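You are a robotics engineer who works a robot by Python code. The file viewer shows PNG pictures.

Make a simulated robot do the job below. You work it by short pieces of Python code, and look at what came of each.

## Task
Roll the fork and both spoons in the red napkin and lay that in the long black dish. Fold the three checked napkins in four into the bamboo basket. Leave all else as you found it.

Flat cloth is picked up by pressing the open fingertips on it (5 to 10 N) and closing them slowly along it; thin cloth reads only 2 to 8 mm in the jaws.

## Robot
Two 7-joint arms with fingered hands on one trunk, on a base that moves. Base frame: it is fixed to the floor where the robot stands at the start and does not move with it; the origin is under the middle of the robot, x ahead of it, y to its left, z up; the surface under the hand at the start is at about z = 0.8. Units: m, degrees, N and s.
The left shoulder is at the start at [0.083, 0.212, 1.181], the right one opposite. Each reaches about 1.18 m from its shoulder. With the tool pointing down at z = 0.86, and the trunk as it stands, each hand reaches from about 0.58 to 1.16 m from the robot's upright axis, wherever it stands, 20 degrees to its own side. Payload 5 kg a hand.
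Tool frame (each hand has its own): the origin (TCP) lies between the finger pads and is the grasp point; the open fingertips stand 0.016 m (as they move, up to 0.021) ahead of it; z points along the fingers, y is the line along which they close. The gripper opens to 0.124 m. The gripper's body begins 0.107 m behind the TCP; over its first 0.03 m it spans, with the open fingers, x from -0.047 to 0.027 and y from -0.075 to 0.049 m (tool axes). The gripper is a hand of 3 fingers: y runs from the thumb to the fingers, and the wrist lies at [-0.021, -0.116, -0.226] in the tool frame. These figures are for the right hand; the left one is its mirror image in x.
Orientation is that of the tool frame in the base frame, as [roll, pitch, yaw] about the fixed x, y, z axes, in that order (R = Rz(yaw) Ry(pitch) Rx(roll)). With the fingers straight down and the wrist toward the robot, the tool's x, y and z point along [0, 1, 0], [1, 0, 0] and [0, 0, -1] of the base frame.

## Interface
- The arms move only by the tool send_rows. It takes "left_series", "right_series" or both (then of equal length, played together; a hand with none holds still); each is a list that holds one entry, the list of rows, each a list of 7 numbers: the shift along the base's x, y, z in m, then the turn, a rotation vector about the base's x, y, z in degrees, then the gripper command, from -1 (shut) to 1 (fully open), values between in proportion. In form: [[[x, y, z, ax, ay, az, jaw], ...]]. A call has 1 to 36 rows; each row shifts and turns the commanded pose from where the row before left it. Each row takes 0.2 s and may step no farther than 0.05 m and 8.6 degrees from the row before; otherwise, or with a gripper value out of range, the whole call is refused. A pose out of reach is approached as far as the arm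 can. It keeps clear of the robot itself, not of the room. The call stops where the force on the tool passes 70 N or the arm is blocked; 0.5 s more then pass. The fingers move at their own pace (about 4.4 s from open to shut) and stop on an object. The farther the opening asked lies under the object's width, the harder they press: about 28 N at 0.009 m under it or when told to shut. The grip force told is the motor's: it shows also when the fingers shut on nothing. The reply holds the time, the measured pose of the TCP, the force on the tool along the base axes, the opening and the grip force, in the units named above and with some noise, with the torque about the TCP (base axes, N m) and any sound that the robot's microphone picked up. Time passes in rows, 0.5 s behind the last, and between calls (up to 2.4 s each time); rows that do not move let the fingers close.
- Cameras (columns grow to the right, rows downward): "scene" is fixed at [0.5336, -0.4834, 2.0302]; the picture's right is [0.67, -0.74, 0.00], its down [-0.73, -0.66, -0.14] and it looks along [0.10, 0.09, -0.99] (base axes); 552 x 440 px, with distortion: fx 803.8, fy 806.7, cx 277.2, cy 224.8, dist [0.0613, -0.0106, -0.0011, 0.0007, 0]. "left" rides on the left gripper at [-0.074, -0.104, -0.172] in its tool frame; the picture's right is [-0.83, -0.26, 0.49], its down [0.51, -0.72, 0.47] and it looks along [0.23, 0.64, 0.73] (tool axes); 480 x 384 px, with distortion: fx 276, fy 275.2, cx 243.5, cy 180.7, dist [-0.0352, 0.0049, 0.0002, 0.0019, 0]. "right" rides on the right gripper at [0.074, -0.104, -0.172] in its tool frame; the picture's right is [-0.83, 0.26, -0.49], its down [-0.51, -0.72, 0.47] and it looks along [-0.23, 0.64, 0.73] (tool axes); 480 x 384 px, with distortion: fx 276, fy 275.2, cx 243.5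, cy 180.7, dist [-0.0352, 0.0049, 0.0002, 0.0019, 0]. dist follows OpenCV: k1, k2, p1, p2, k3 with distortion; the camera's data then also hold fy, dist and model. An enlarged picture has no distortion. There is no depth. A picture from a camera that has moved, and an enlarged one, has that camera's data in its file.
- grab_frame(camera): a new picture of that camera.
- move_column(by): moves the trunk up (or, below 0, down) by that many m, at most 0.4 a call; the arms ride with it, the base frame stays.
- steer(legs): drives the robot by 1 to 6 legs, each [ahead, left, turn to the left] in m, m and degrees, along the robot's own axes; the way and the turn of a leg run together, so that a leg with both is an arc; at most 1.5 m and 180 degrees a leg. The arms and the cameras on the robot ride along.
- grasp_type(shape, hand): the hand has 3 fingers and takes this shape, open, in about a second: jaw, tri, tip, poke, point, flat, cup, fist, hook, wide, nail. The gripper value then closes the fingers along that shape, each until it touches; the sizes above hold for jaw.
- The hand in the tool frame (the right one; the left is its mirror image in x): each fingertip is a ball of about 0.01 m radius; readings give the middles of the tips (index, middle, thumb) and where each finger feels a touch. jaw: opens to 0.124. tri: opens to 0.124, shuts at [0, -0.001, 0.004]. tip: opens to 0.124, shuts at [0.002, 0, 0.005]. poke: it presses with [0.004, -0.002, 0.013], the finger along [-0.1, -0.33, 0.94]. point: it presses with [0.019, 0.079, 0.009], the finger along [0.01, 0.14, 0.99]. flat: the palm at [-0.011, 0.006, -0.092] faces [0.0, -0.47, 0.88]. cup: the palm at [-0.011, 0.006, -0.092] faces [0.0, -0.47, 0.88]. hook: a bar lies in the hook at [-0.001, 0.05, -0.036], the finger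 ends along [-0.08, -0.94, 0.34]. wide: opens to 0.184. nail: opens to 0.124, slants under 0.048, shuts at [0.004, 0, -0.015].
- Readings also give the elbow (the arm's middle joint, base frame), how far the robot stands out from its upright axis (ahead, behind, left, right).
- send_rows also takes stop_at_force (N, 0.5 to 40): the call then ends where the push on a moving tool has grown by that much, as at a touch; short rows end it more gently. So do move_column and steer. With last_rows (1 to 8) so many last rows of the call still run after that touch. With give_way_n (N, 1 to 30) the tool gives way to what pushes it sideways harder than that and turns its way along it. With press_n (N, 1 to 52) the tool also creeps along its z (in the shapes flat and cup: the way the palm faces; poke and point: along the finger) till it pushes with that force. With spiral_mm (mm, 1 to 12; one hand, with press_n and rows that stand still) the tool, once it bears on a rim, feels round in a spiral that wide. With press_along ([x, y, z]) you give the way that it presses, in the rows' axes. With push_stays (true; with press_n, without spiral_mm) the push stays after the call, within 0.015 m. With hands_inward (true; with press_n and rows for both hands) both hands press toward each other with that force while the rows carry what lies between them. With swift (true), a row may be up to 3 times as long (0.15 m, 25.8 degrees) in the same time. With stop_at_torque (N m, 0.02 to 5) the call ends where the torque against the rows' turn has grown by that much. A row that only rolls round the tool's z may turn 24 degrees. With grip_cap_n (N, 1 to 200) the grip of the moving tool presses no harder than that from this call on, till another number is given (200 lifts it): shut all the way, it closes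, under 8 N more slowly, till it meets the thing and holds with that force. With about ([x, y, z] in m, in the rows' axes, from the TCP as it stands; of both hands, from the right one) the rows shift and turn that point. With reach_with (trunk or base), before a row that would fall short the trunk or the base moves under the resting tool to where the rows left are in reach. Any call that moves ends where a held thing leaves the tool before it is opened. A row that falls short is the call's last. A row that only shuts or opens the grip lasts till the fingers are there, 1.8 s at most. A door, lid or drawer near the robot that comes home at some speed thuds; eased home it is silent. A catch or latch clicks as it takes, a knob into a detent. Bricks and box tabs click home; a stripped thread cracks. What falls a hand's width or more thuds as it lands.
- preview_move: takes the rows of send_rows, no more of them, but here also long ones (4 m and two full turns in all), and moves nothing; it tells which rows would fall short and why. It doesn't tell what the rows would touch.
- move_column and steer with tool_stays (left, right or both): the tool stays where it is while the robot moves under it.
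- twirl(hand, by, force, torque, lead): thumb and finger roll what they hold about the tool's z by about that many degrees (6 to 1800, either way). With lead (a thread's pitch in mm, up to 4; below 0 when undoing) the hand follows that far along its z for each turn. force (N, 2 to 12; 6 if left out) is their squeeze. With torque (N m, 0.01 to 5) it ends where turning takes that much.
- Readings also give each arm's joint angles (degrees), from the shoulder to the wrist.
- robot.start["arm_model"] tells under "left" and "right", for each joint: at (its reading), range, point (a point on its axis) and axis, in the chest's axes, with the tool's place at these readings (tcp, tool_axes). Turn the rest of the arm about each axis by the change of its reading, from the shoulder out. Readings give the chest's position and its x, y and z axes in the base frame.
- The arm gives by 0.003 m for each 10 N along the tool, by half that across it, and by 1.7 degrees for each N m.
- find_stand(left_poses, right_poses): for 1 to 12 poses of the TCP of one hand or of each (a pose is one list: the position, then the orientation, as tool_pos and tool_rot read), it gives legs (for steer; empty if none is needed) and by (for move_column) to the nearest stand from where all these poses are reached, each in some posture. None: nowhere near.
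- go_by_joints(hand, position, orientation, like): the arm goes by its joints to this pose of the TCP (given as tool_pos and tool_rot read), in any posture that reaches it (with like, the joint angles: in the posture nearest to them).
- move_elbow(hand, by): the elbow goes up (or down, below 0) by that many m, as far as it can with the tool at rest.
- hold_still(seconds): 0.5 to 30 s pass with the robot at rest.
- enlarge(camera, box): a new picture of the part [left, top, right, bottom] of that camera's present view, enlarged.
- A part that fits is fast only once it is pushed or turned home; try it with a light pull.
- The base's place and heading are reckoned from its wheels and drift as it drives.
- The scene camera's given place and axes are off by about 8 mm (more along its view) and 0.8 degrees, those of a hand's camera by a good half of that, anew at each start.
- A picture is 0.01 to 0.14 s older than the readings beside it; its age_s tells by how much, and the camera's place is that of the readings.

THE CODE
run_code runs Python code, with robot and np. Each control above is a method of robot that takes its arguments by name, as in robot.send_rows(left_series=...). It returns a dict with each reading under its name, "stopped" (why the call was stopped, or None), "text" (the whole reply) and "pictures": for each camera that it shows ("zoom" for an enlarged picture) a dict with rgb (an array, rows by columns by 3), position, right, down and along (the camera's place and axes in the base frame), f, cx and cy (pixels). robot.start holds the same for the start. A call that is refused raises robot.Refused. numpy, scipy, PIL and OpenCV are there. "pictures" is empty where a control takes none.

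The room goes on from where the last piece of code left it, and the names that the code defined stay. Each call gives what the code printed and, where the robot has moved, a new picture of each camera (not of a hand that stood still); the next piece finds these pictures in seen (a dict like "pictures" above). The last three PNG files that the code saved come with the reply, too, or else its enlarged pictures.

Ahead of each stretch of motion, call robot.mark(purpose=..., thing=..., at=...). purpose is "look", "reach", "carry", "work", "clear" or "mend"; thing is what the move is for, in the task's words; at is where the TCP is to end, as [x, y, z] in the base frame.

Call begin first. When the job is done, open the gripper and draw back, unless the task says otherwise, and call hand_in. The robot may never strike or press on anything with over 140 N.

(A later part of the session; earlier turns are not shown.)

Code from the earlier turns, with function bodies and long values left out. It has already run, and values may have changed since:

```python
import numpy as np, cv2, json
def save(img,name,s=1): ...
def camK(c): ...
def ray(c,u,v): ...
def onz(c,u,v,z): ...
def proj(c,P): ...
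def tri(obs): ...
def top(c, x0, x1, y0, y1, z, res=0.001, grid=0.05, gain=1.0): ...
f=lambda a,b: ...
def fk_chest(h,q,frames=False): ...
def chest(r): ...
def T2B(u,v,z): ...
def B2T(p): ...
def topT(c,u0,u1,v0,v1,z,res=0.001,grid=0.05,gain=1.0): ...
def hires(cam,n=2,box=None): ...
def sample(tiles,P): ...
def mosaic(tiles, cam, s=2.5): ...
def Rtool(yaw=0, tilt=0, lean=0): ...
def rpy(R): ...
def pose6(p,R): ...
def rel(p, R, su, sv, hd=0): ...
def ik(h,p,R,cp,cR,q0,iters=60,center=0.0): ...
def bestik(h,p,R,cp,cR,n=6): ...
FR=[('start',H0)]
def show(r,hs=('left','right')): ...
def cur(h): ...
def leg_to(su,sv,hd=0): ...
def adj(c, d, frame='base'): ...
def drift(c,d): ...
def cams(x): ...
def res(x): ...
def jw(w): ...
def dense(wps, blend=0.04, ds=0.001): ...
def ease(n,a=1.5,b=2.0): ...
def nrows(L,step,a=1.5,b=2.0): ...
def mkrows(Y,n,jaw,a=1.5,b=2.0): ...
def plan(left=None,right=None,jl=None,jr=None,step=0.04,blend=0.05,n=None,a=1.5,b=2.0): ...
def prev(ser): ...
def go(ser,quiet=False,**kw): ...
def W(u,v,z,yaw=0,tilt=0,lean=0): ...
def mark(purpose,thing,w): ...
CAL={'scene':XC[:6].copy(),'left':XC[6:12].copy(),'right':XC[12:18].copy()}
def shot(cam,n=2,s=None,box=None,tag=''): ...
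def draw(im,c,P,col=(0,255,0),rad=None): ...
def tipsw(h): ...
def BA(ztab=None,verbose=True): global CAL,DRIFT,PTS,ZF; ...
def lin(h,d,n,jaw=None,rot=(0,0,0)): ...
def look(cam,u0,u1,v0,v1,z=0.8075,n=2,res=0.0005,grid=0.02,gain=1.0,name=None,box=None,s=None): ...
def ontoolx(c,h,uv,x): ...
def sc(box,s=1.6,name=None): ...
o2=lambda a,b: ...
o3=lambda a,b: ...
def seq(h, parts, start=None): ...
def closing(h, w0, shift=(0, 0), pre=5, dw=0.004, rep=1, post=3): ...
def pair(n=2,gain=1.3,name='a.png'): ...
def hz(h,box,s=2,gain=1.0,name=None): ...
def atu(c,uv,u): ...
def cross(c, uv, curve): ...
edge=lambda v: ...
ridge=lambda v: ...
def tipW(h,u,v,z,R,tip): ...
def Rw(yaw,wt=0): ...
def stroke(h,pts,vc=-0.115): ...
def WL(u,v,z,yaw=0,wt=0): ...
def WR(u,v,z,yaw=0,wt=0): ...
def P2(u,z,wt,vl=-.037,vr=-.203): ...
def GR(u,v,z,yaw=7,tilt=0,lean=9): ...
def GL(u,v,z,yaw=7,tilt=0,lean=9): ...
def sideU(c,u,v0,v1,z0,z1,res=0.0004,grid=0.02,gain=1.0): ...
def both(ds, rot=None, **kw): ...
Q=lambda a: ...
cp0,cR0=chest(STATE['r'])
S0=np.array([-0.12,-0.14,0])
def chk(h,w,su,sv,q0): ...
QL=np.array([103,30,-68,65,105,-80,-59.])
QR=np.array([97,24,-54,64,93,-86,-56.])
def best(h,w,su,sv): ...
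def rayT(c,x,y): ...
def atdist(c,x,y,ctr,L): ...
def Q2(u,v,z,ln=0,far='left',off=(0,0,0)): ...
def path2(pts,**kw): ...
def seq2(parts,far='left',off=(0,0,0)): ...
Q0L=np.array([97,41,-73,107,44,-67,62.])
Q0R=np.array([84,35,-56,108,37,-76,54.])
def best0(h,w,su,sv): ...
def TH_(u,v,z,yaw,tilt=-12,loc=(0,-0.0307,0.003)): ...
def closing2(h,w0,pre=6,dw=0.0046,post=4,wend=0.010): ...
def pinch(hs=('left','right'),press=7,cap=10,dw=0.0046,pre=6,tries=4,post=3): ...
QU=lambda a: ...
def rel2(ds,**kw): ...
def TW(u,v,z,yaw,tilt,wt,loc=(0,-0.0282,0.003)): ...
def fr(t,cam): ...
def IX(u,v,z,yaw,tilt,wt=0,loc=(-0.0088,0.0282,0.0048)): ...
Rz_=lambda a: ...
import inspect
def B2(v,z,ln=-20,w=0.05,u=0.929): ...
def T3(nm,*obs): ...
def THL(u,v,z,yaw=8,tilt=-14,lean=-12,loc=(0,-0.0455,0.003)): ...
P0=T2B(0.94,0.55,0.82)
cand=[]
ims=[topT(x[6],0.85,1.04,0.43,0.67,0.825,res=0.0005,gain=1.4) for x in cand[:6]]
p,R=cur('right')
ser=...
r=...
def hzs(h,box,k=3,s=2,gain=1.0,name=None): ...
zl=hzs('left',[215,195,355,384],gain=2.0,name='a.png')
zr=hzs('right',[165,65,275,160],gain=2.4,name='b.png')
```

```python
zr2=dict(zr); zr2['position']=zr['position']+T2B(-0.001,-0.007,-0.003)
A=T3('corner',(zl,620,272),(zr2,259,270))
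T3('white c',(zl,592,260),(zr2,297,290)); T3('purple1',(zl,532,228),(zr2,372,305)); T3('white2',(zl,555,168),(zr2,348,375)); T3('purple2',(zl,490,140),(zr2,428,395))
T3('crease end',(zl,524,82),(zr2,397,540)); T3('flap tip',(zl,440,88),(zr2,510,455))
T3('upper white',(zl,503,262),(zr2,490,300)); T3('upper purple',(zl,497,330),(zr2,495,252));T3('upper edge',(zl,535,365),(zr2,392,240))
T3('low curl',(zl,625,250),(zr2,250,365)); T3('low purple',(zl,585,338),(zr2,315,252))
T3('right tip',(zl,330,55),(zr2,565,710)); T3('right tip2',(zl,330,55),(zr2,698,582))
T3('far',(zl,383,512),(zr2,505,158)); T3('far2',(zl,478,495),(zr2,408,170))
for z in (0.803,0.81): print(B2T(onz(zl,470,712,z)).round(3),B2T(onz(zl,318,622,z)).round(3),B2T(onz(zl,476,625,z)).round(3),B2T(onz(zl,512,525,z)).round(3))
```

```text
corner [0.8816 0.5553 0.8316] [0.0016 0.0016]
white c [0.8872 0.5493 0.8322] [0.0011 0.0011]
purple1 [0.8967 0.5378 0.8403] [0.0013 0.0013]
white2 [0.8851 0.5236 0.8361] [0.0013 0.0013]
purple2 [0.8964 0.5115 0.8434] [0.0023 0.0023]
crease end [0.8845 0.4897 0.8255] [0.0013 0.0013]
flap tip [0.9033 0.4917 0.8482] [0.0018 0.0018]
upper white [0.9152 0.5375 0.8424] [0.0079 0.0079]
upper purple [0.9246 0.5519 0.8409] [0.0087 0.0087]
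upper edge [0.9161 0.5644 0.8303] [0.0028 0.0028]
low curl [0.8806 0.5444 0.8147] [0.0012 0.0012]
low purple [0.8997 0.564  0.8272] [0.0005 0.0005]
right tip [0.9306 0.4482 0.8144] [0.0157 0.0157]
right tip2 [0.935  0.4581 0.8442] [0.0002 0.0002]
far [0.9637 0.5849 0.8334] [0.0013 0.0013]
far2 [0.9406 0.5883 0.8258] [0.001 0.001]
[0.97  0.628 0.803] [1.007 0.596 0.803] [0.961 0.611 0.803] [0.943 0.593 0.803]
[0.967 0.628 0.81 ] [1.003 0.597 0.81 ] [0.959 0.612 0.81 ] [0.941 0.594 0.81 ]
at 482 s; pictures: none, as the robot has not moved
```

```python
def curve3(ca,pa,cb,pb):
    pb=np.array(pb,float); t=np.linspace(0,len(pb)-1,200); PB=np.stack([np.interp(t,np.arange(len(pb)),pb[:,k]) for k in range(2)],1)
    out=[]
    for a in pa:
        best_=min(((sum(e),i,X) for i,(X,e) in enumerate(tri([(ca,*a),(cb,*b)]) for b in PB)),key=lambda x:x[0])
        out.append(B2T(best_[2])); print(a,PB[best_[1]].round(),B2T(best_[2]).round(4),round(best_[0],4))
    return np.array(out)
zr2['position']=zr['position']+T2B(-0.003,-0.007,-0.001)
T3('corner',(zl,620,272),(zr2,259,270)); T3('purple1',(zl,532,228),(zr2,372,305)); T3('purple2',(zl,490,140),(zr2,428,395))
print('near edge'); curve3(zl,[(603,222),(585,180),(562,135),(540,103)],zr2,[(259,270),(280,325),(305,375),(335,425),(360,475),(397,540)])
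print('upper'); curve3(zl,[(460,150),(490,200),(518,238),(532,290),(535,365),(545,440),(500,495)],zr2,[(510,455),(513,410),(505,370),(480,330),(450,295),(415,265),(385,232),(367,180),(372,125),(395,85)])
print('left edge'); curve3(zl,[(580,295),(545,303)],zr2,[(259,270),(300,265),(345,255),(395,250)])
```

```text
corner [0.881  0.556  0.8327] [0.0021 0.0021]
purple1 [0.8961 0.5385 0.8413] [0.0018 0.0018]
purple2 [0.8958 0.5122 0.8443] [0.0026 0.0026]
near edge
(603, 222) [298. 360.] [0.8822 0.5382 0.8255] 0.0
(585, 180) [323. 404.] [0.8816 0.5256 0.8266] 0.0001
(562, 135) [355. 466.] [0.882  0.5101 0.8259] 0.0
(540, 103) [388. 524.] [0.8842 0.4966 0.8237] 0.0
upper
(460, 150) [492. 349.] [0.9045 0.5147 0.8553] 0.0
(490, 200) [446. 292.] [0.9024 0.5309 0.8541] 0.0
(518, 238) [408. 257.] [0.9    0.5424 0.8516] 0.0001
(532, 290) [392.  90.] [0.8963 0.5646 0.8751] 0.0
(535, 365) [377. 116.] [0.9064 0.5746 0.8582] 0.0001
(545, 440) [367. 179.] [0.9195 0.5828 0.831 ] 0.0029
(500, 495) [393. 240.] [0.9419 0.5858 0.8073] 0.0001
left edge
(580, 295) [326. 259.] [0.8944 0.5565 0.8352] 0.0001
(545, 303) [366. 253.] [0.903  0.5555 0.838 ] 0.0001
at 482 s; pictures: none, as the robot has not moved
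```

```python
def alignc(ca,cb,pairs):
    ds=[]
    for a,b in pairs:
        p1,r1=ray(ca,*a); p2,r2=ray(cb,*b); n=np.cross(r1,r2); n/=np.linalg.norm(n); ds.append(n*((p1-p2)@n))
    cb=dict(cb); cb['position']=cb['position']+np.mean(ds,0); print('shift',B2T(np.mean(ds,0)).round(4)); return cb
zr2['position']=zr['position']+T2B(-0.001,-0.007,-0.003)
zr2=alignc(zl,zr2,[((620,272),(259,270)),((532,228),(372,305)),((555,168),(348,375)),((524,82),(397,540))])
T3('corner',(zl,620,272),(zr2,259,270)); T3('purple1',(zl,532,228),(zr2,372,305)); T3('purple2',(zl,490,140),(zr2,428,395))
print('near edge'); curve3(zl,[(603,222),(585,180),(562,135),(540,103)],zr2,[(259,270),(280,325),(305,375),(335,425),(360,475),(397,540)])
print('upper'); curve3(zl,[(460,150),(490,200),(518,238),(532,290),(535,365)],zr2,[(510,455),(513,410),(505,370),(480,330),(450,295),(415,265),(385,232),(367,180)])
```

```text
shift [ 0.0022 -0.0013  0.0009]
corner [0.8827 0.5547 0.8321] [0.0002 0.0002]
purple1 [0.8978 0.5371 0.8407] [0. 0.]
purple2 [0.8975 0.5108 0.8438] [0.0009 0.0009]
near edge
(603, 222) [282. 329.] [0.8815 0.5402 0.8307] 0.0
(585, 180) [306. 377.] [0.8809 0.5276 0.8309] 0.0001
(562, 135) [339. 433.] [0.8812 0.5127 0.8312] 0.0
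(540, 103) [372. 496.] [0.8835 0.4989 0.828 ] 0.0001
upper
(460, 150) [475. 324.] [0.9037 0.5164 0.8585] 0.0001
(490, 200) [429. 277.] [0.902  0.5315 0.8554] 0.0001
(518, 238) [391. 238.] [0.8995 0.5433 0.8537] 0.0001
(532, 290) [369. 185.] [0.9011 0.5569 0.8542] 0.0
(535, 365) [367. 180.] [0.9113 0.5692 0.8428] 0.0021
at 482 s; pictures: none, as the robot has not moved
```

```python
zl4=hzs('left',[255,265,325,350],gain=2.0,name='a.png'); zr4=hzs('right',[190,68,245,110],gain=2.4,name='b.png')
```

```text
at 482 s; pictures: a.png, b.png
```

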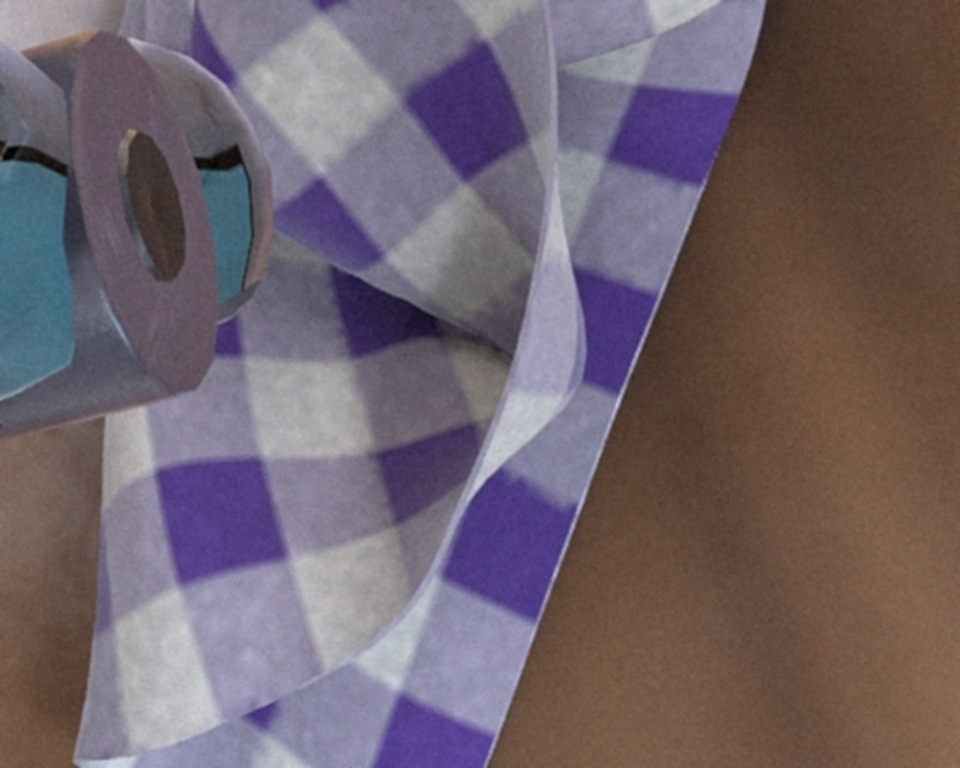

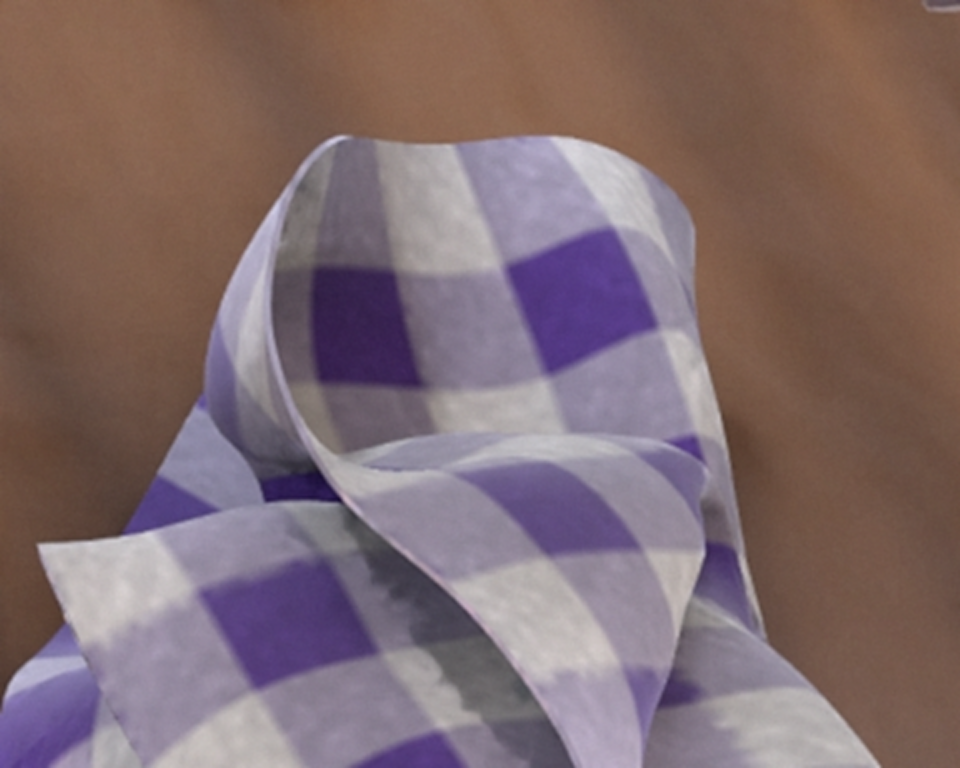

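```python
zr5=dict(zr4); zr5['position']=zr2['position']
E=curve3(zl4,[(550,30),(556,130),(545,230),(525,320),(495,420),(455,530),(410,610),(330,670),(220,722)],zr5,[(530,685),(450,595),(380,530),(330,475),(295,420),(273,340),(272,260),(290,190),(335,137),(400,143),(470,140),(550,137)])
T3('inner purple',(zl4,440,475),(zr5,365,328)); T3('inner purple2',(zl4,222,520),(zr5,585,300));T3('dome purple',(zl4,465,110),(zr5,540,505)); T3('white edge sq',(zl4,355,600),(zr5,440,205))
```

```text
(550, 30) [282. 373.] [0.9021 0.5568 0.8525] 0.0
(556, 130) [272. 262.] [0.9051 0.5678 0.8555] 0.0003
(545, 230) [272. 262.] [0.9122 0.5746 0.8485] 0.0003
(525, 320) [282. 220.] [0.9182 0.5818 0.8469] 0.0
(495, 420) [294. 417.] [0.9345 0.5828 0.8177] 0.0
(455, 530) [323. 464.] [0.9486 0.589  0.8035] 0.0
(410, 610) [372. 140.] [0.9443 0.6015 0.8385] 0.0001
(330, 670) [443. 141.] [0.956  0.6035 0.8367] 0.0
(220, 722) [546. 137.] [0.9702 0.6041 0.8372] 0.0
inner purple [0.9411 0.5873 0.8262] [0.0008 0.0008]
inner purple2 [0.9655 0.5842 0.8336] [0.0006 0.0006]
dome purple [0.9257 0.5511 0.841 ] [0.0088 0.0088]
white edge sq [0.9526 0.5972 0.8339] [0.0008 0.0008]
at 482 s; pictures: none, as the robot has not moved
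```

```python
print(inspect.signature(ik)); print(QL,QR,Q0L,Q0R,S0,B2T(cp0))
rng={h:[j['range'] for j in robot.start['arm_model'][h]['joints']] if 'joints' in robot.start['arm_model'][h] else None for h in ('left','right')}
print(rng)
su,sv=0.04,0.21
def mg(h,w,su=0.04,sv=0.21):
    return max(best0(h,w,su,sv),best(h,w,su,sv))
for z in (1.05,1.12,1.18,1.24):
    print('left z',z,[ (u,v,[round(mg('left',W(u,v,z,0,t))) for t in (0,-20,-40)]) for u in (0.70,0.78) for v in (0.2,0.35)])
for ln in (40,60,80):
    print('right lean',ln,[(u,v,z,round(mg('right',W(u,v,z,0,0,ln)))) for u in (0.70,0.78) for v in (0.12,0.28) for z in (0.92,1.0)])
    print('left lean',ln,[(u,v,z,round(mg('left',W(u,v,z,0,0,-ln)))) for u in (0.70,0.78) for v in (0.14,0.30) for z in (0.92,1.0)])
```

```text
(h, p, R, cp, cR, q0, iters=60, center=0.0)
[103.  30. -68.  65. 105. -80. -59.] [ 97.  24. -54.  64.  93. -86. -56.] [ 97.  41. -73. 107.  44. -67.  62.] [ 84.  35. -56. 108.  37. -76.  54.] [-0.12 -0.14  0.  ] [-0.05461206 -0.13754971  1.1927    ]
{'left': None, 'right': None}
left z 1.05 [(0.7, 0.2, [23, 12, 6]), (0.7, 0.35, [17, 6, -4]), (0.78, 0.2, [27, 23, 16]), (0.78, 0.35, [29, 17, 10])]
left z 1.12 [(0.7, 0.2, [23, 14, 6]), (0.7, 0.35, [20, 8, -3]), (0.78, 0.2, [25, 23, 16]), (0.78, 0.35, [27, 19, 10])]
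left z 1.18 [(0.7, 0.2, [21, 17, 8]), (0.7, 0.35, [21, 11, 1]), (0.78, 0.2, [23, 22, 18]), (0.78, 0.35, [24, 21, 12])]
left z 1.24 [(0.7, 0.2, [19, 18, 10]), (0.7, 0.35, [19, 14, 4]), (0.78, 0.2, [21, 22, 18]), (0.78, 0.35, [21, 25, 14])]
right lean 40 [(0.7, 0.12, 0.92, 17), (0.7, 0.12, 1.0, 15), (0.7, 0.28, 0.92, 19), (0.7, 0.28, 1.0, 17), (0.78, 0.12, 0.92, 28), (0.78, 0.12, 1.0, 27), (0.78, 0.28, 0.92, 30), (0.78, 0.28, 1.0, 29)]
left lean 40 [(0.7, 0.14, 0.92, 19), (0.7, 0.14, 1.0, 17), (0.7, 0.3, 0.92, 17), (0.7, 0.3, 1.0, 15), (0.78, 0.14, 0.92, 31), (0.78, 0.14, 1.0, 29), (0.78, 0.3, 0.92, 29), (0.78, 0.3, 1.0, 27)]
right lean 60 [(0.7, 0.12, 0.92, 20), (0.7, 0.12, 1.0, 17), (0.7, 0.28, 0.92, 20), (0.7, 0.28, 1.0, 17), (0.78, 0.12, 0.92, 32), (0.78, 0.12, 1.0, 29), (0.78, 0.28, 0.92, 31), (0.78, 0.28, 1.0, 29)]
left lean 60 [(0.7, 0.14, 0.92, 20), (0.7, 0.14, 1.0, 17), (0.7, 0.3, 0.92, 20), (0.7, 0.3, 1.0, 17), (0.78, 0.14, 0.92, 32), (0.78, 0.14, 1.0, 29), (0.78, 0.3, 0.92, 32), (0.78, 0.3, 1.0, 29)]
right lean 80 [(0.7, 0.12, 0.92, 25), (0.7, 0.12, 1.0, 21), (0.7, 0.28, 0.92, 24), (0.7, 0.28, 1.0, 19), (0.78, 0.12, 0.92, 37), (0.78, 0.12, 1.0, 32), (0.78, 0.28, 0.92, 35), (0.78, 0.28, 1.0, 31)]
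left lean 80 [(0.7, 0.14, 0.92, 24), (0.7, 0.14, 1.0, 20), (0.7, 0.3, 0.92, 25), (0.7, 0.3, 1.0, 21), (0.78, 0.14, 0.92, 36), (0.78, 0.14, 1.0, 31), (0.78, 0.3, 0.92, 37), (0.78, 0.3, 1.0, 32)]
at 482 s; pictures: none, as the robot has not moved
```

```python
mark('reach','purple checked napkin',T2B(0.925,0.587,0.835))
ser=plan([W(0.925,0.587,0.895,-48),W(0.925,0.587,0.868,-45)],None,jl=jw(0.024),step=0.035,blend=0.03)
r=go(ser)
print([B2T(t).round(4) for t in tipsw('left')])
zl=hzs('left',[150,130,350,330],gain=2.0,name='a.png'); zr=hzs('right',[165,40,275,140],gain=2.4,name='b.png')
```

```text
t 484.6 stopped: None base [0.1076, 0.1889, -19.2] chest [0.1696, 0.1652, 1.1888]
  left T [0.9244 0.5869 0.8682] yaw -45.0 z [-0.  0. -1.] F [-0.5  0.   0.3] w 0.025 gf 0.1 q [ 97  51 -60  72  91 -64 -32] el [0.43 0.78 1.06]
  | left joints allow a turn about the tool's z of: [70.0, -210.0]
  wall 2 s
[array([0.9333, 0.5675, 0.8629]), array([0.9502, 0.5821, 0.8632]), array([0.908 , 0.6025, 0.8647])]
at 485 s; pictures: scene, left, a.png, b.png
```

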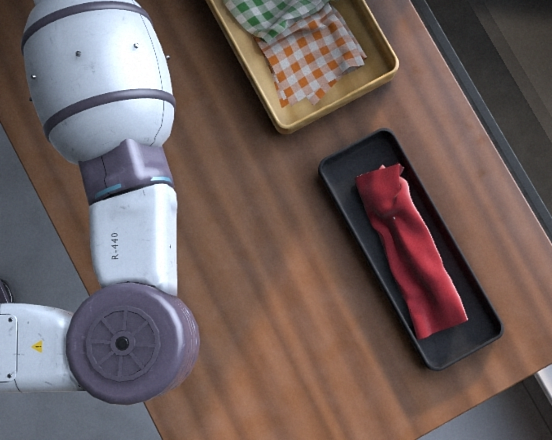

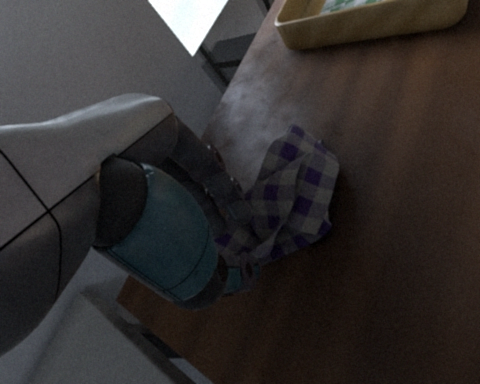

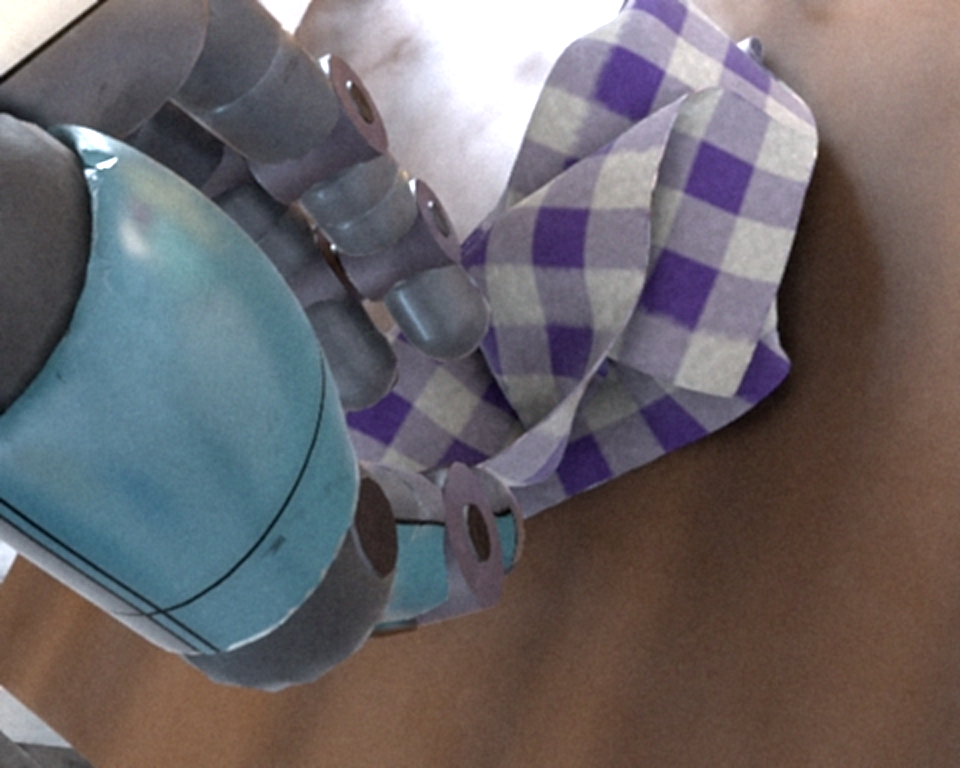

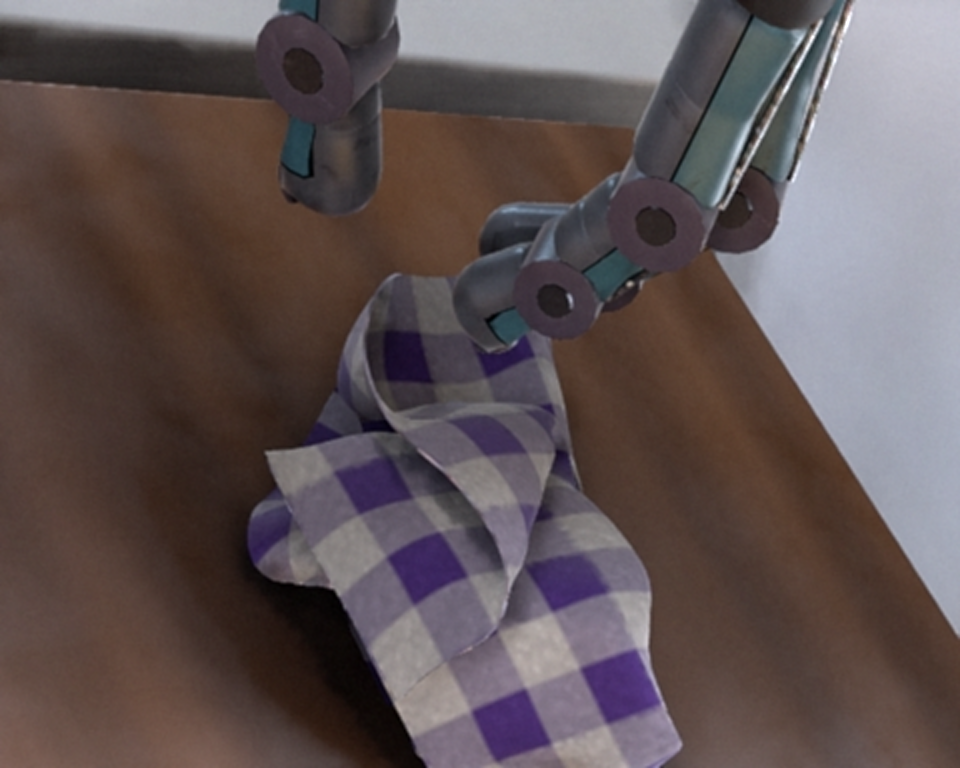

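```python
rows=seq('left',[([W(0.9235,0.587,0.8345,-45)],jw(0.024),5,dict(a=1,b=2))])+lin('left',(0,0,0),1,jw(0.016))+lin('left',(0,0,0),3,-1.0)
r=go({'left_series':[rows]},grip_cap_n=10)
mark('carry','purple checked napkin',T2B(0.75,0.33,1.19))
r=go({'left_series':[lin('left',(0,0,0.012),3)+lin('left',(-0.005,0,0.07),5)]})
zl=hzs('left',[150,100,400,384],gain=2.0,name='a.png'); zr=hzs('right',[145,0,295,160],gain=2.4,name='b.png')
```

```text
t 488.5 stopped: None base [0.1076, 0.1889, -19.2] chest [0.1696, 0.1654, 1.1888]
  left T [0.9237 0.5874 0.8348] yaw -45.1 z [ 0. -0. -1.] F [-0.5  0.2  0.4] w 0.0 gf 10.1 q [ 94  50 -59  72  91 -61 -34] el [0.42 0.77 1.05]
  | left joints allow a turn about the tool's z of: [70.0, -210.0]
  wall 12 s
t 490.7 stopped: None base [0.1076, 0.1889, -19.2] chest [0.1692, 0.1652, 1.1894]
  left T [0.9183 0.5872 0.9176] yaw -45.1 z [ 0.01 -0.   -1.  ] F [-0.2  0.   0.3] w 0.0 gf 10.3 q [100  52 -58  75  91 -67 -30] el [0.42 0.78 1.08]
  | left joints allow a turn about the tool's z of: [80.0, -210.0]
  wall 11 s
at 491 s; pictures: scene, left, a.png, b.png
```

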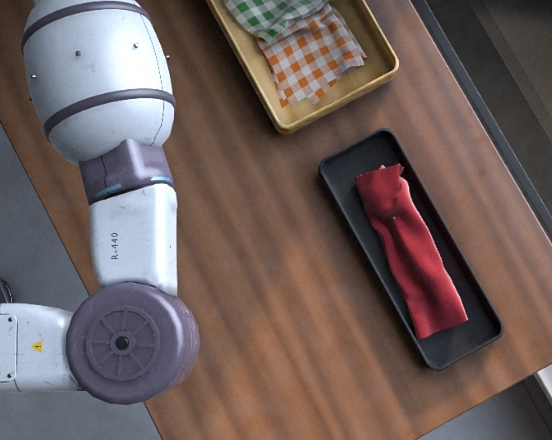

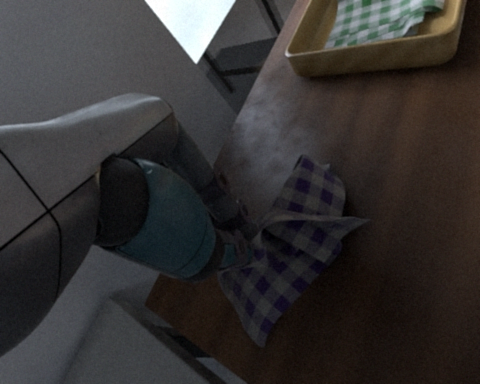

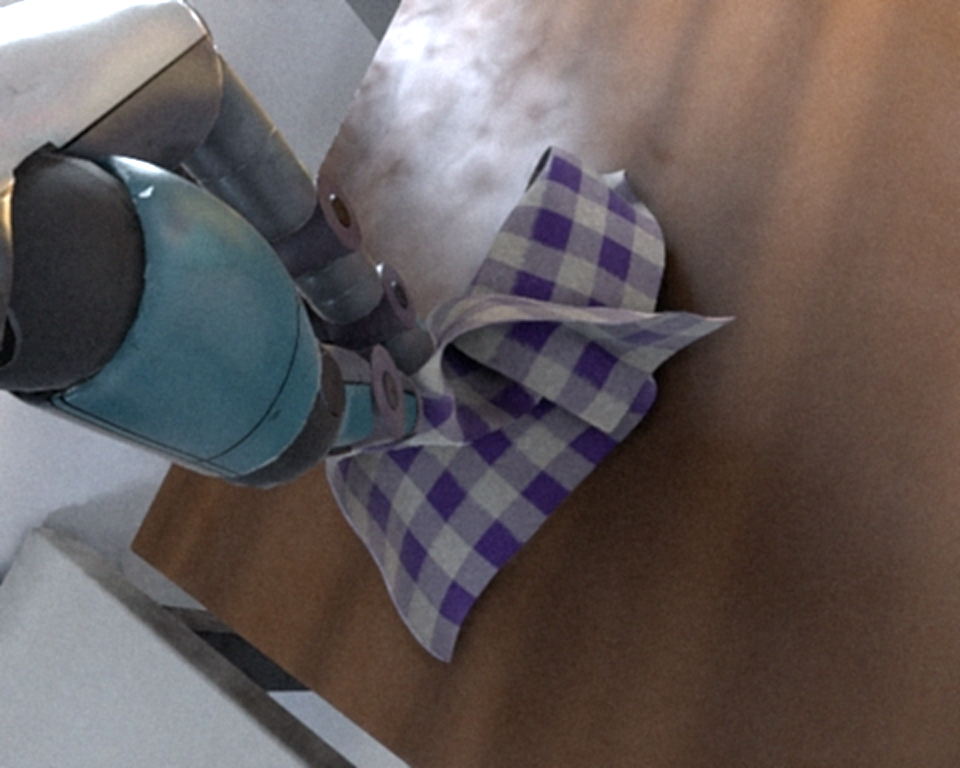

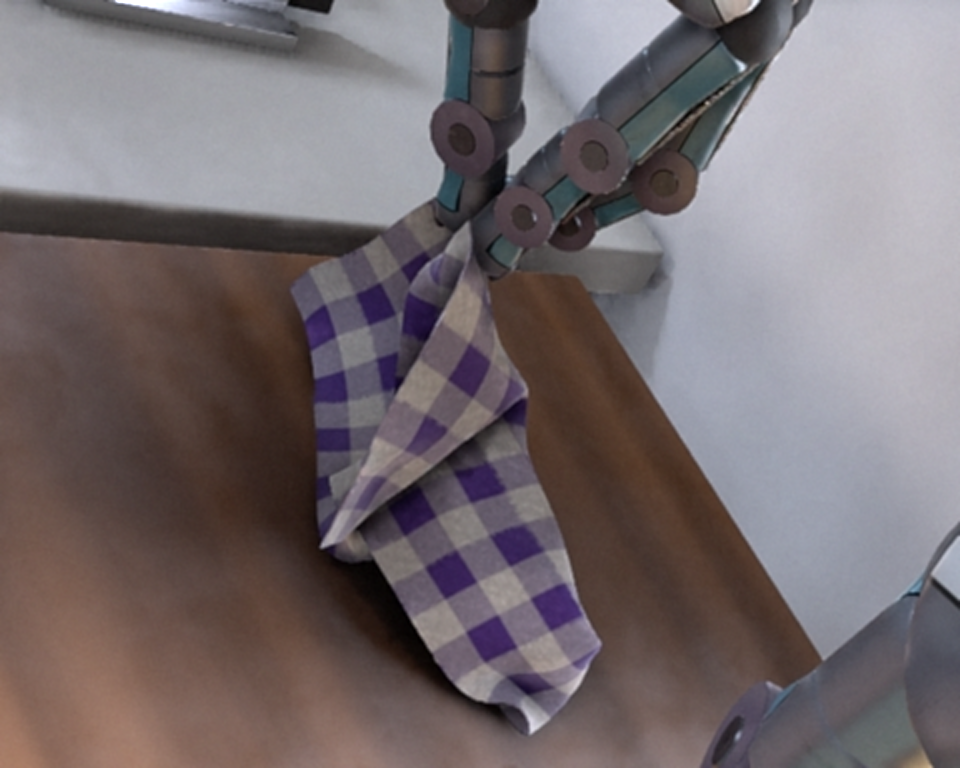

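```python
ser=plan([W(0.90,0.58,1.08,-40),W(0.85,0.53,1.17,-25),W(0.73,0.40,1.19,-5),W(0.73,0.29,1.19,0)],[W(0.73,0.16,1.0,15,0,25),W(0.73,0.08,1.0,0,0,55)],jr=jw(0.05),step=0.03,blend=0.08,a=2,b=4)
r=prev(ser)
if 'every row is in reach' in r['text']:
    for k in ser: ser[k][0]+=lin(k.split('_')[0],(0,0,0),3,ser[k][0][-1][6])
    r=go(ser)
    cl=shot('left',2); cr=shot('right',2)
    save(np.clip(cl['rgb']*1.5,0,255),'b.png'); save(np.clip(cr['rgb']*1.5,0,255),'c.png')
```

```text
preview [22, 22] every row is in reach
left fingertips at the last pose, as now bent (base frame): [[0.786, 0.022, 1.184], [0.794, 0.045, 1.185], [0.777, 0.036, 1.185]]
right fingertips at the last pose, as now bent (base frame): [[0.751, -0.171, 1.003], [0.747, -0.183, 0.985], [0.683, -0.152, 0.997]]
t 496.1 stopped: None base [0.1076, 0.1889, -19.2] chest [0.1694, 0.1652, 1.1897]
  left T [0.73  0.29  1.189] yaw -0.1 z [-0. -0. -1.] F [-0.1 -0.3  0.1] w 0.0 gf 9.7 q [ 126   39  -65  115   69 -103   68] el [0.51 0.7  1.23]
  right T [0.7306 0.0796 0.9998] yaw 0.2 z [-0.    0.82 -0.57] F [ 0.8 -1.5 -0.1] w 0.0506 gf 0.1 q [107  71 -82 122  75 -25  76] el [ 0.31 -0.44  1.14]
  | left joints allow a turn about the tool's z of: [220.0, -130.0]
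  | right joints allow a turn about the tool's z of: [160.0, -10.0]
  wall 17 s
at 498 s; pictures: scene, right, left, b.png, c.png
```

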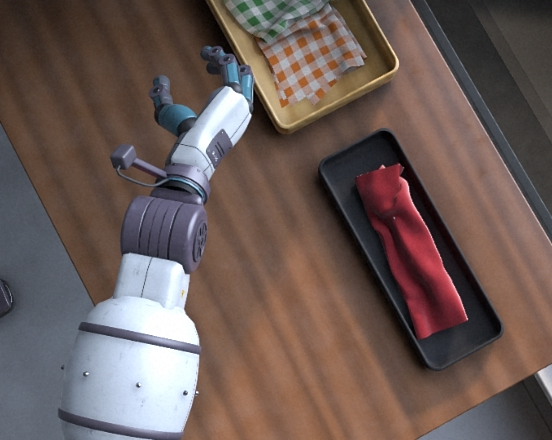

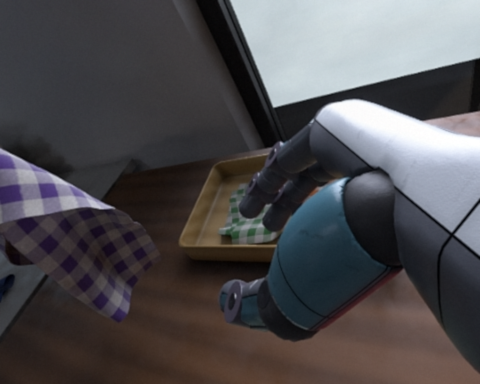

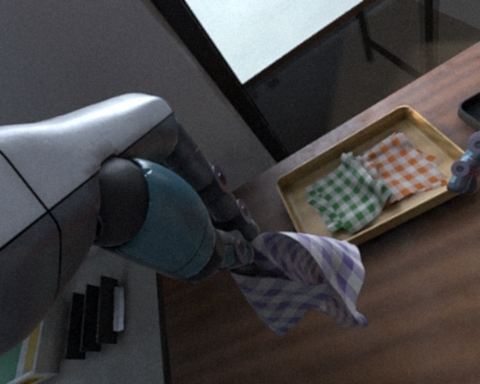

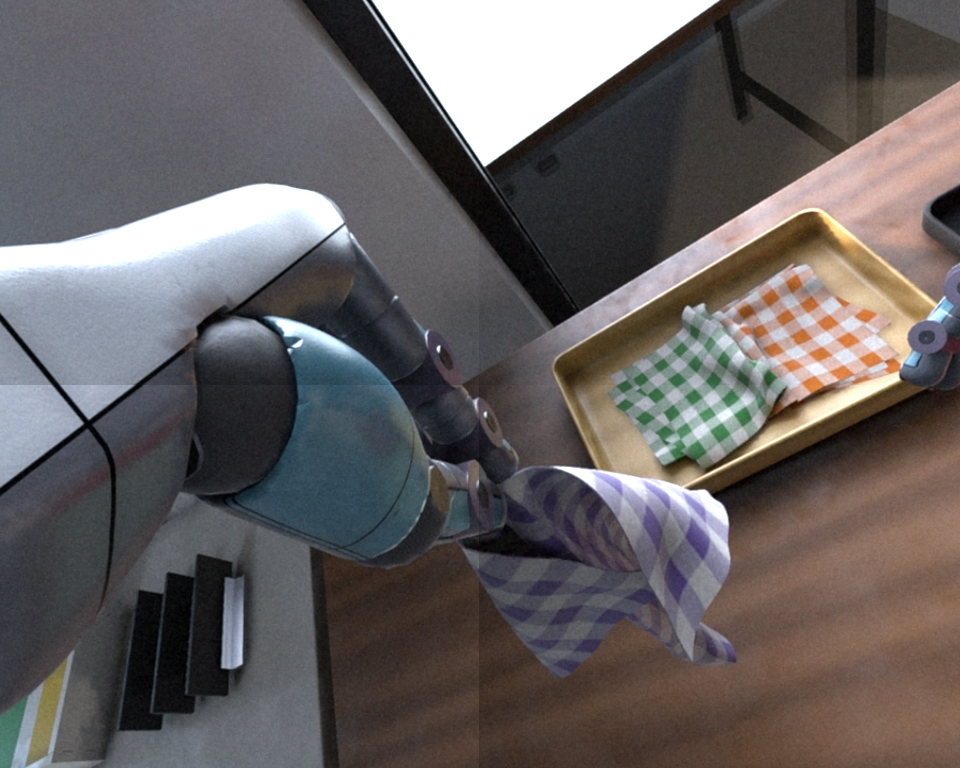

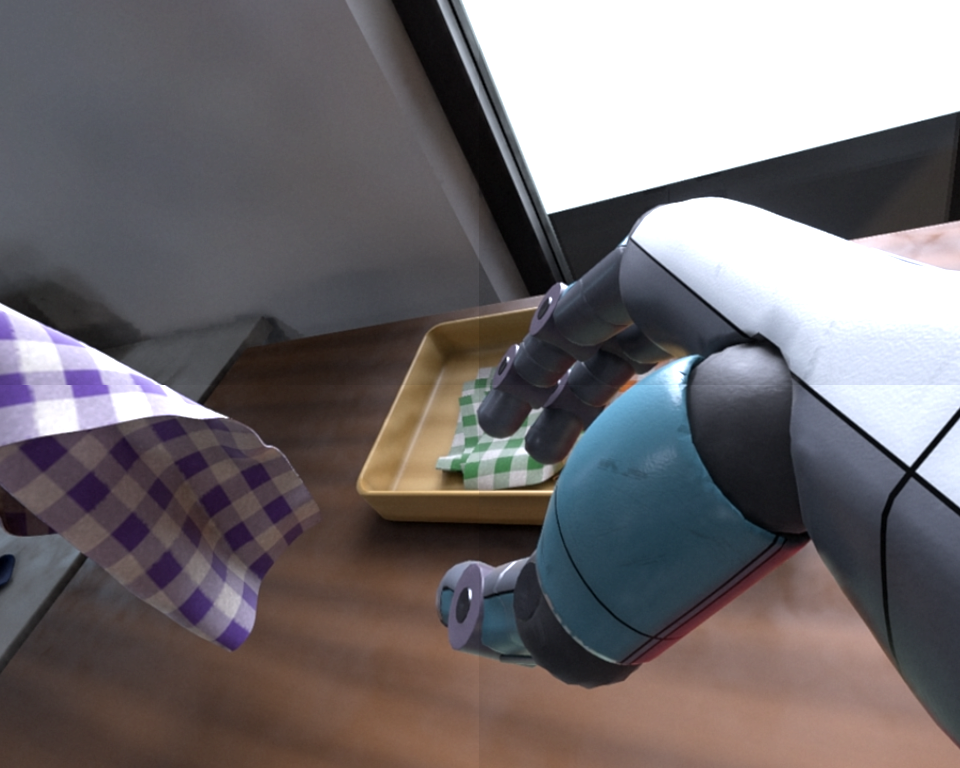

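```python
zl=hzs('left',[220,215,385,350],gain=1.4,name='a.png'); zr=hzs('right',[0,140,180,335],gain=1.6,name='b.png')
print(B2T(zl['position']),B2T(zr['position']))
```

```text
[0.6286648  0.21546362 1.35827591] [ 0.63387208 -0.0162822   1.15893203]
at 498 s; pictures: a.png, b.png
```

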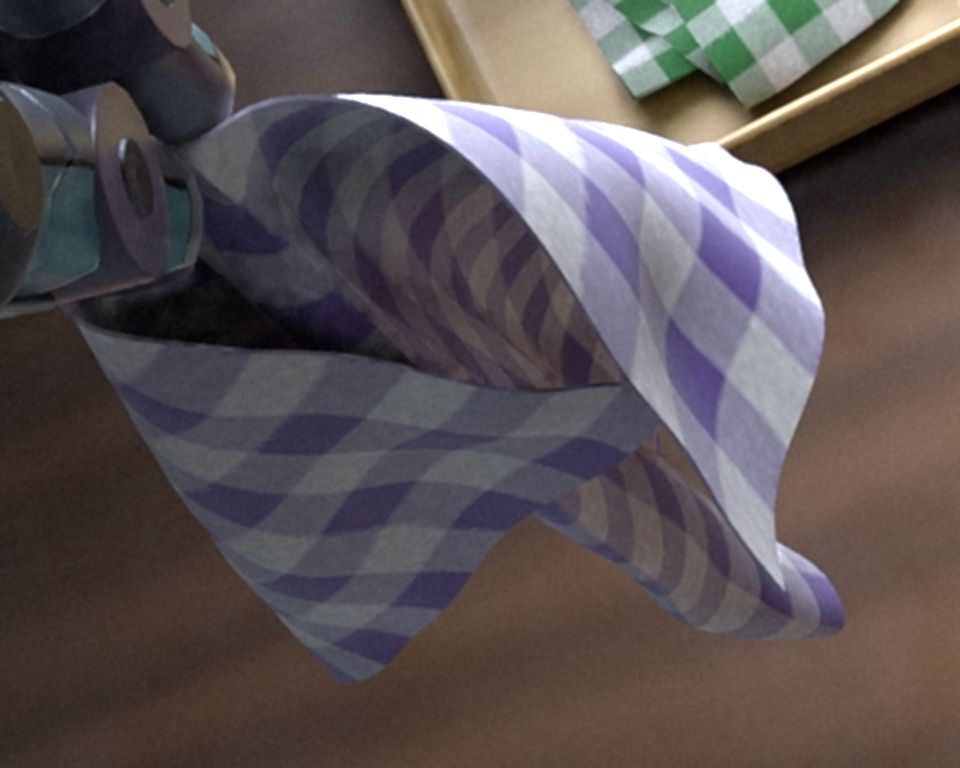

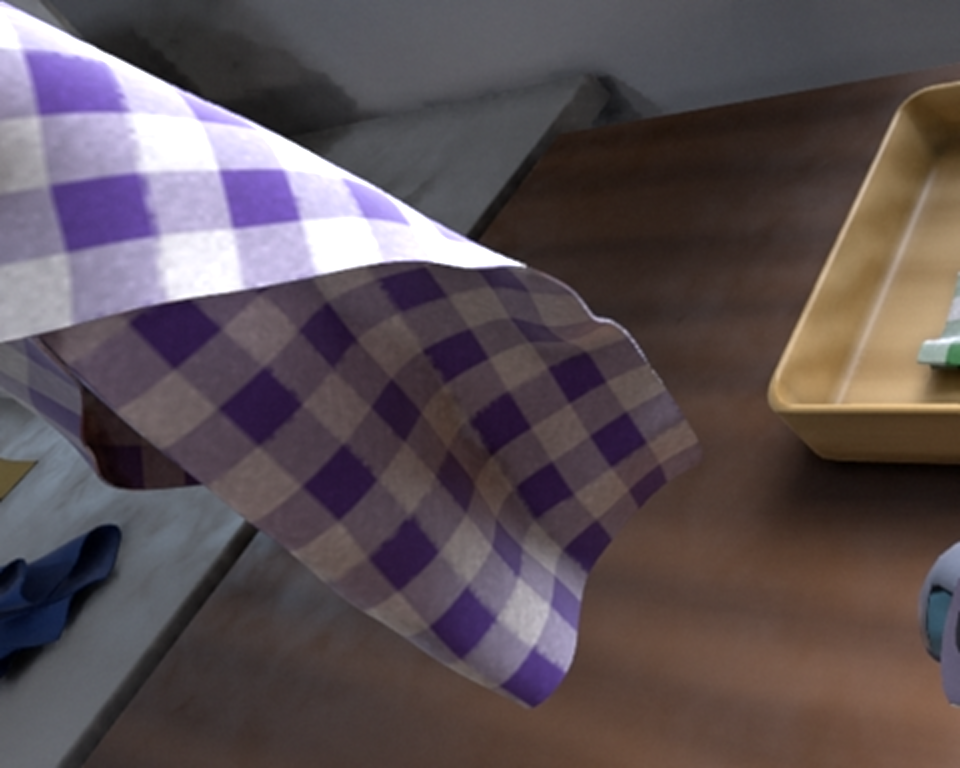

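```python
a=T3('p22',(zl,700,375),(zr,100,208)); b=T3('p24',(zl,735,260),(zr,260,197)); c=T3('p42',(zl,610,230),(zr,75,80)); d=T3('w13',(zl,765,365),(zr,198,265)); e=T3('w33',(zl,665,270),(zr,175,143))
T3('bottom lobe',(zl,840,620),(zr,535,700))
print(np.linalg.norm(a-b),np.linalg.norm(a-c))
e1=(b-a)/2; e2=(c-a)/2; Pc=a-1.5*e1-1.5*e2; print('corner est',Pc.round(4),'normal',(np.cross(e1,e2)/np.linalg.norm(np.cross(e1,e2))).round(2),'e1',(e1/np.linalg.norm(e1)).round(2),'e2',(e2/np.linalg.norm(e2)).round(2), proj(zl,T2B(*Pc)))
```

```text
p22 [0.7046 0.2414 1.0976] [0.0087 0.0087]
p24 [0.7218 0.2289 1.0816] [0.0075 0.0075]
p42 [0.7227 0.2416 1.117 ] [0.0071 0.0071]
w13 [0.7052 0.2333 1.0799] [0.0075 0.0075]
w33 [0.7217 0.2383 1.0975] [0.009 0.009]
bottom lobe [0.6791 0.2584 0.927 ] [0.0003 0.0003]
0.026607764849536933 0.026476803298935828
corner est [0.6782 0.2506 1.0951] normal [-0.34 -0.88  0.32] e1 [ 0.65 -0.47 -0.6 ] e2 [0.68 0.01 0.73] [716.46722248 509.76096139]
at 498 s; pictures: none, as the robot has not moved
```

```python
Ls={'22':(700,375),'24':(735,260),'42':(610,230),'44':(705,180),'62':(485,125),'64':(605,143)}
Rs={'a':(100,208),'b':(260,197),'c':(75,80),'d':(378,202),'e':(215,110)}
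for k,p_ in Ls.items():
    for k2,q_ in Rs.items():
        X,e=tri([(zl,*p_),(zr,*q_)])
        if e[0]<0.004: print(k,k2,B2T(X).round(4),np.round(e,4))
```

```text
24 a [0.709  0.2296 1.1016] [0.0009 0.0009]
42 a [0.7184 0.2462 1.0988] [0.0034 0.0034]
42 b [0.7333 0.2474 1.0765] [0.0033 0.0033]
44 b [0.7288 0.2285 1.083 ] [0.0005 0.0005]
62 c [0.7374 0.2547 1.1175] [0.0026 0.0026]
62 e [0.7503 0.258  1.0943] [0.0005 0.0005]
64 c [0.7279 0.2376 1.1192] [0.0005 0.0005]
64 d [0.7522 0.2435 1.0581] [0.0004 0.0004]
64 e [0.739  0.239  1.0979] [0.0028 0.0028]
at 498 s; pictures: none, as the robot has not moved
```

```python
Rg=Rtool(-25,0,55); gp=T2B(0.754,0.218,1.082)
ser=plan([W(0.73,0.29,1.15,55)],[(gp-0.10*Rg[:,2],Rg)],jr=jw(0.045),step=0.03,blend=0.05,a=2,b=4)
r=prev(ser)
if 'every row is in reach' in r['text']:
    mark('reach','purple checked napkin',gp)
    for k in ser: ser[k][0]+=lin(k.split('_')[0],(0,0,0),3,ser[k][0][-1][6])
    r=go(ser)
    cl=shot('left',2); cr=shot('right',2)
    save(np.clip(cl['rgb']*1.3,0,255),'b.png'); save(np.clip(cr['rgb']*1.3,0,255),'c.png')
```

```text
preview [14, 14] every row is in reach
left fingertips at the last pose, as now bent (base frame): [[0.792, 0.026, 1.145], [0.779, 0.046, 1.145], [0.777, 0.027, 1.146]]
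right fingertips at the last pose, as now bent (base frame): [[0.757, -0.122, 1.143], [0.748, -0.131, 1.124], [0.703, -0.076, 1.137]]
t 501.7 stopped: None base [0.1076, 0.1889, -19.2] chest [0.1695, 0.1652, 1.1895]
  left T [0.7304 0.29   1.1503] yaw 55.0 z [ 0. -0. -1.] F [-0.1 -0.3  0.1] w 0.0 gf 10.4 q [ 151   29 -101  108   87 -109  126] el [0.5  0.63 1.39]
  right T [0.7197 0.1439 1.1395] yaw -25.2 z [ 0.35  0.75 -0.57] F [ 0.9 -1.   0. ] w 0.0454 gf 0.1 q [114  60 -71 136  45 -65 128] el [ 0.39 -0.4   1.16]
  | left joints allow a turn about the tool's z of: [280.0, -70.0]
  | right joints allow a turn about the tool's z of: [70.0, -360.0]
  wall 12 s
at 502 s; pictures: scene, right, left, b.png, c.png
```

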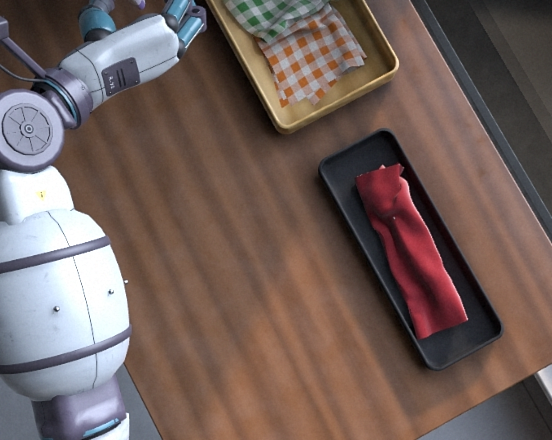

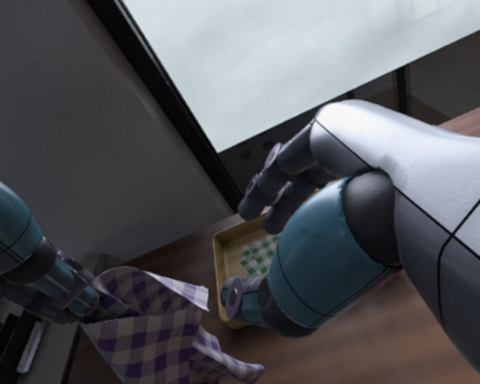

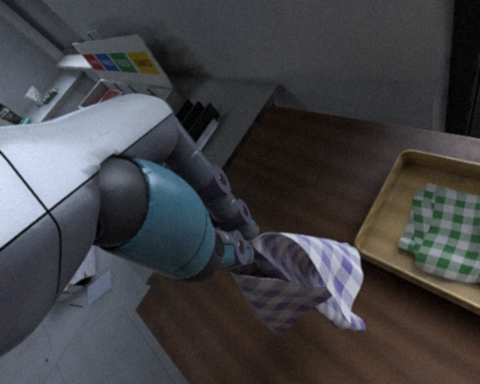

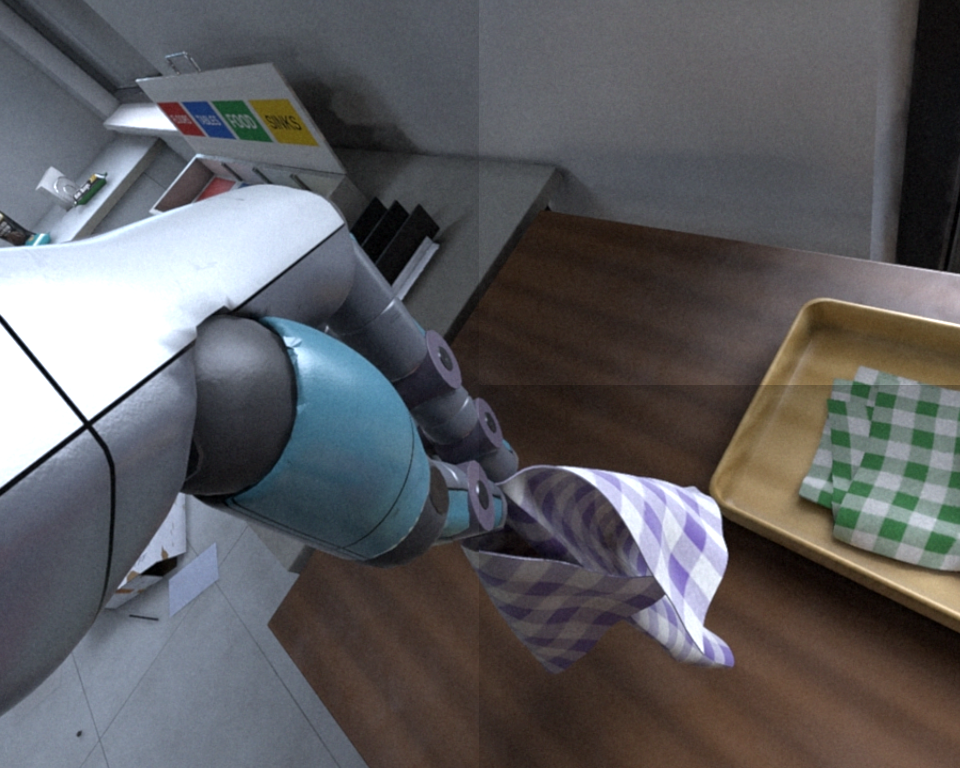

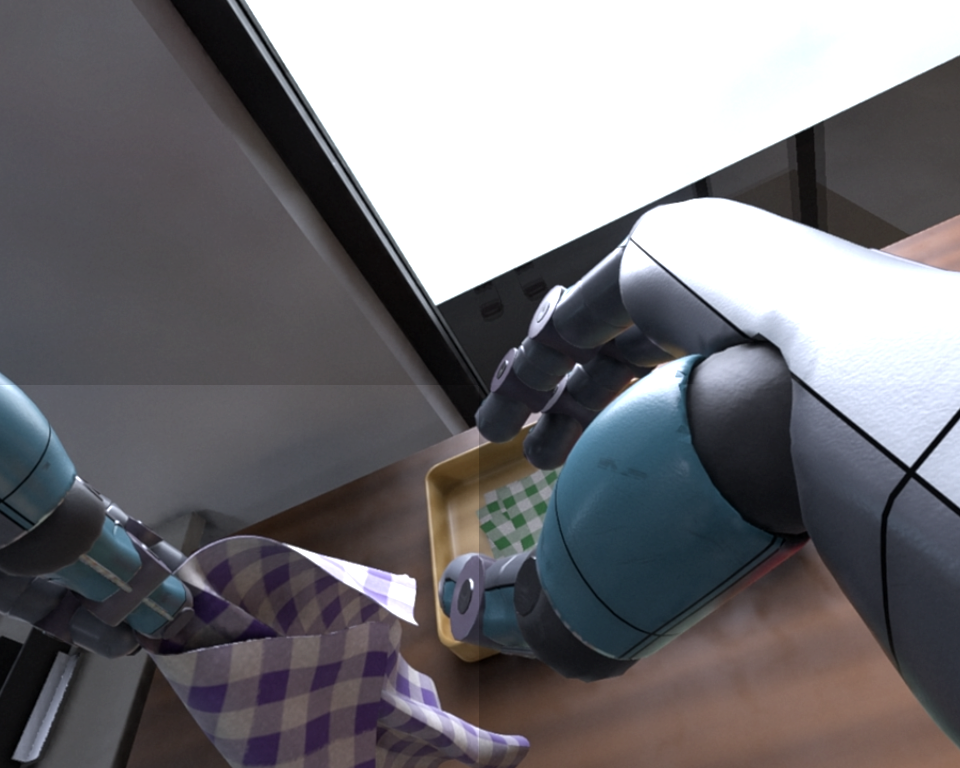

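```python
zl=hzs('left',[270,230,390,345],gain=1.2,name='a.png'); zr=hzs('right',[110,250,250,370],gain=1.3,name='b.png')
```

```text
at 502 s; pictures: a.png, b.png
```

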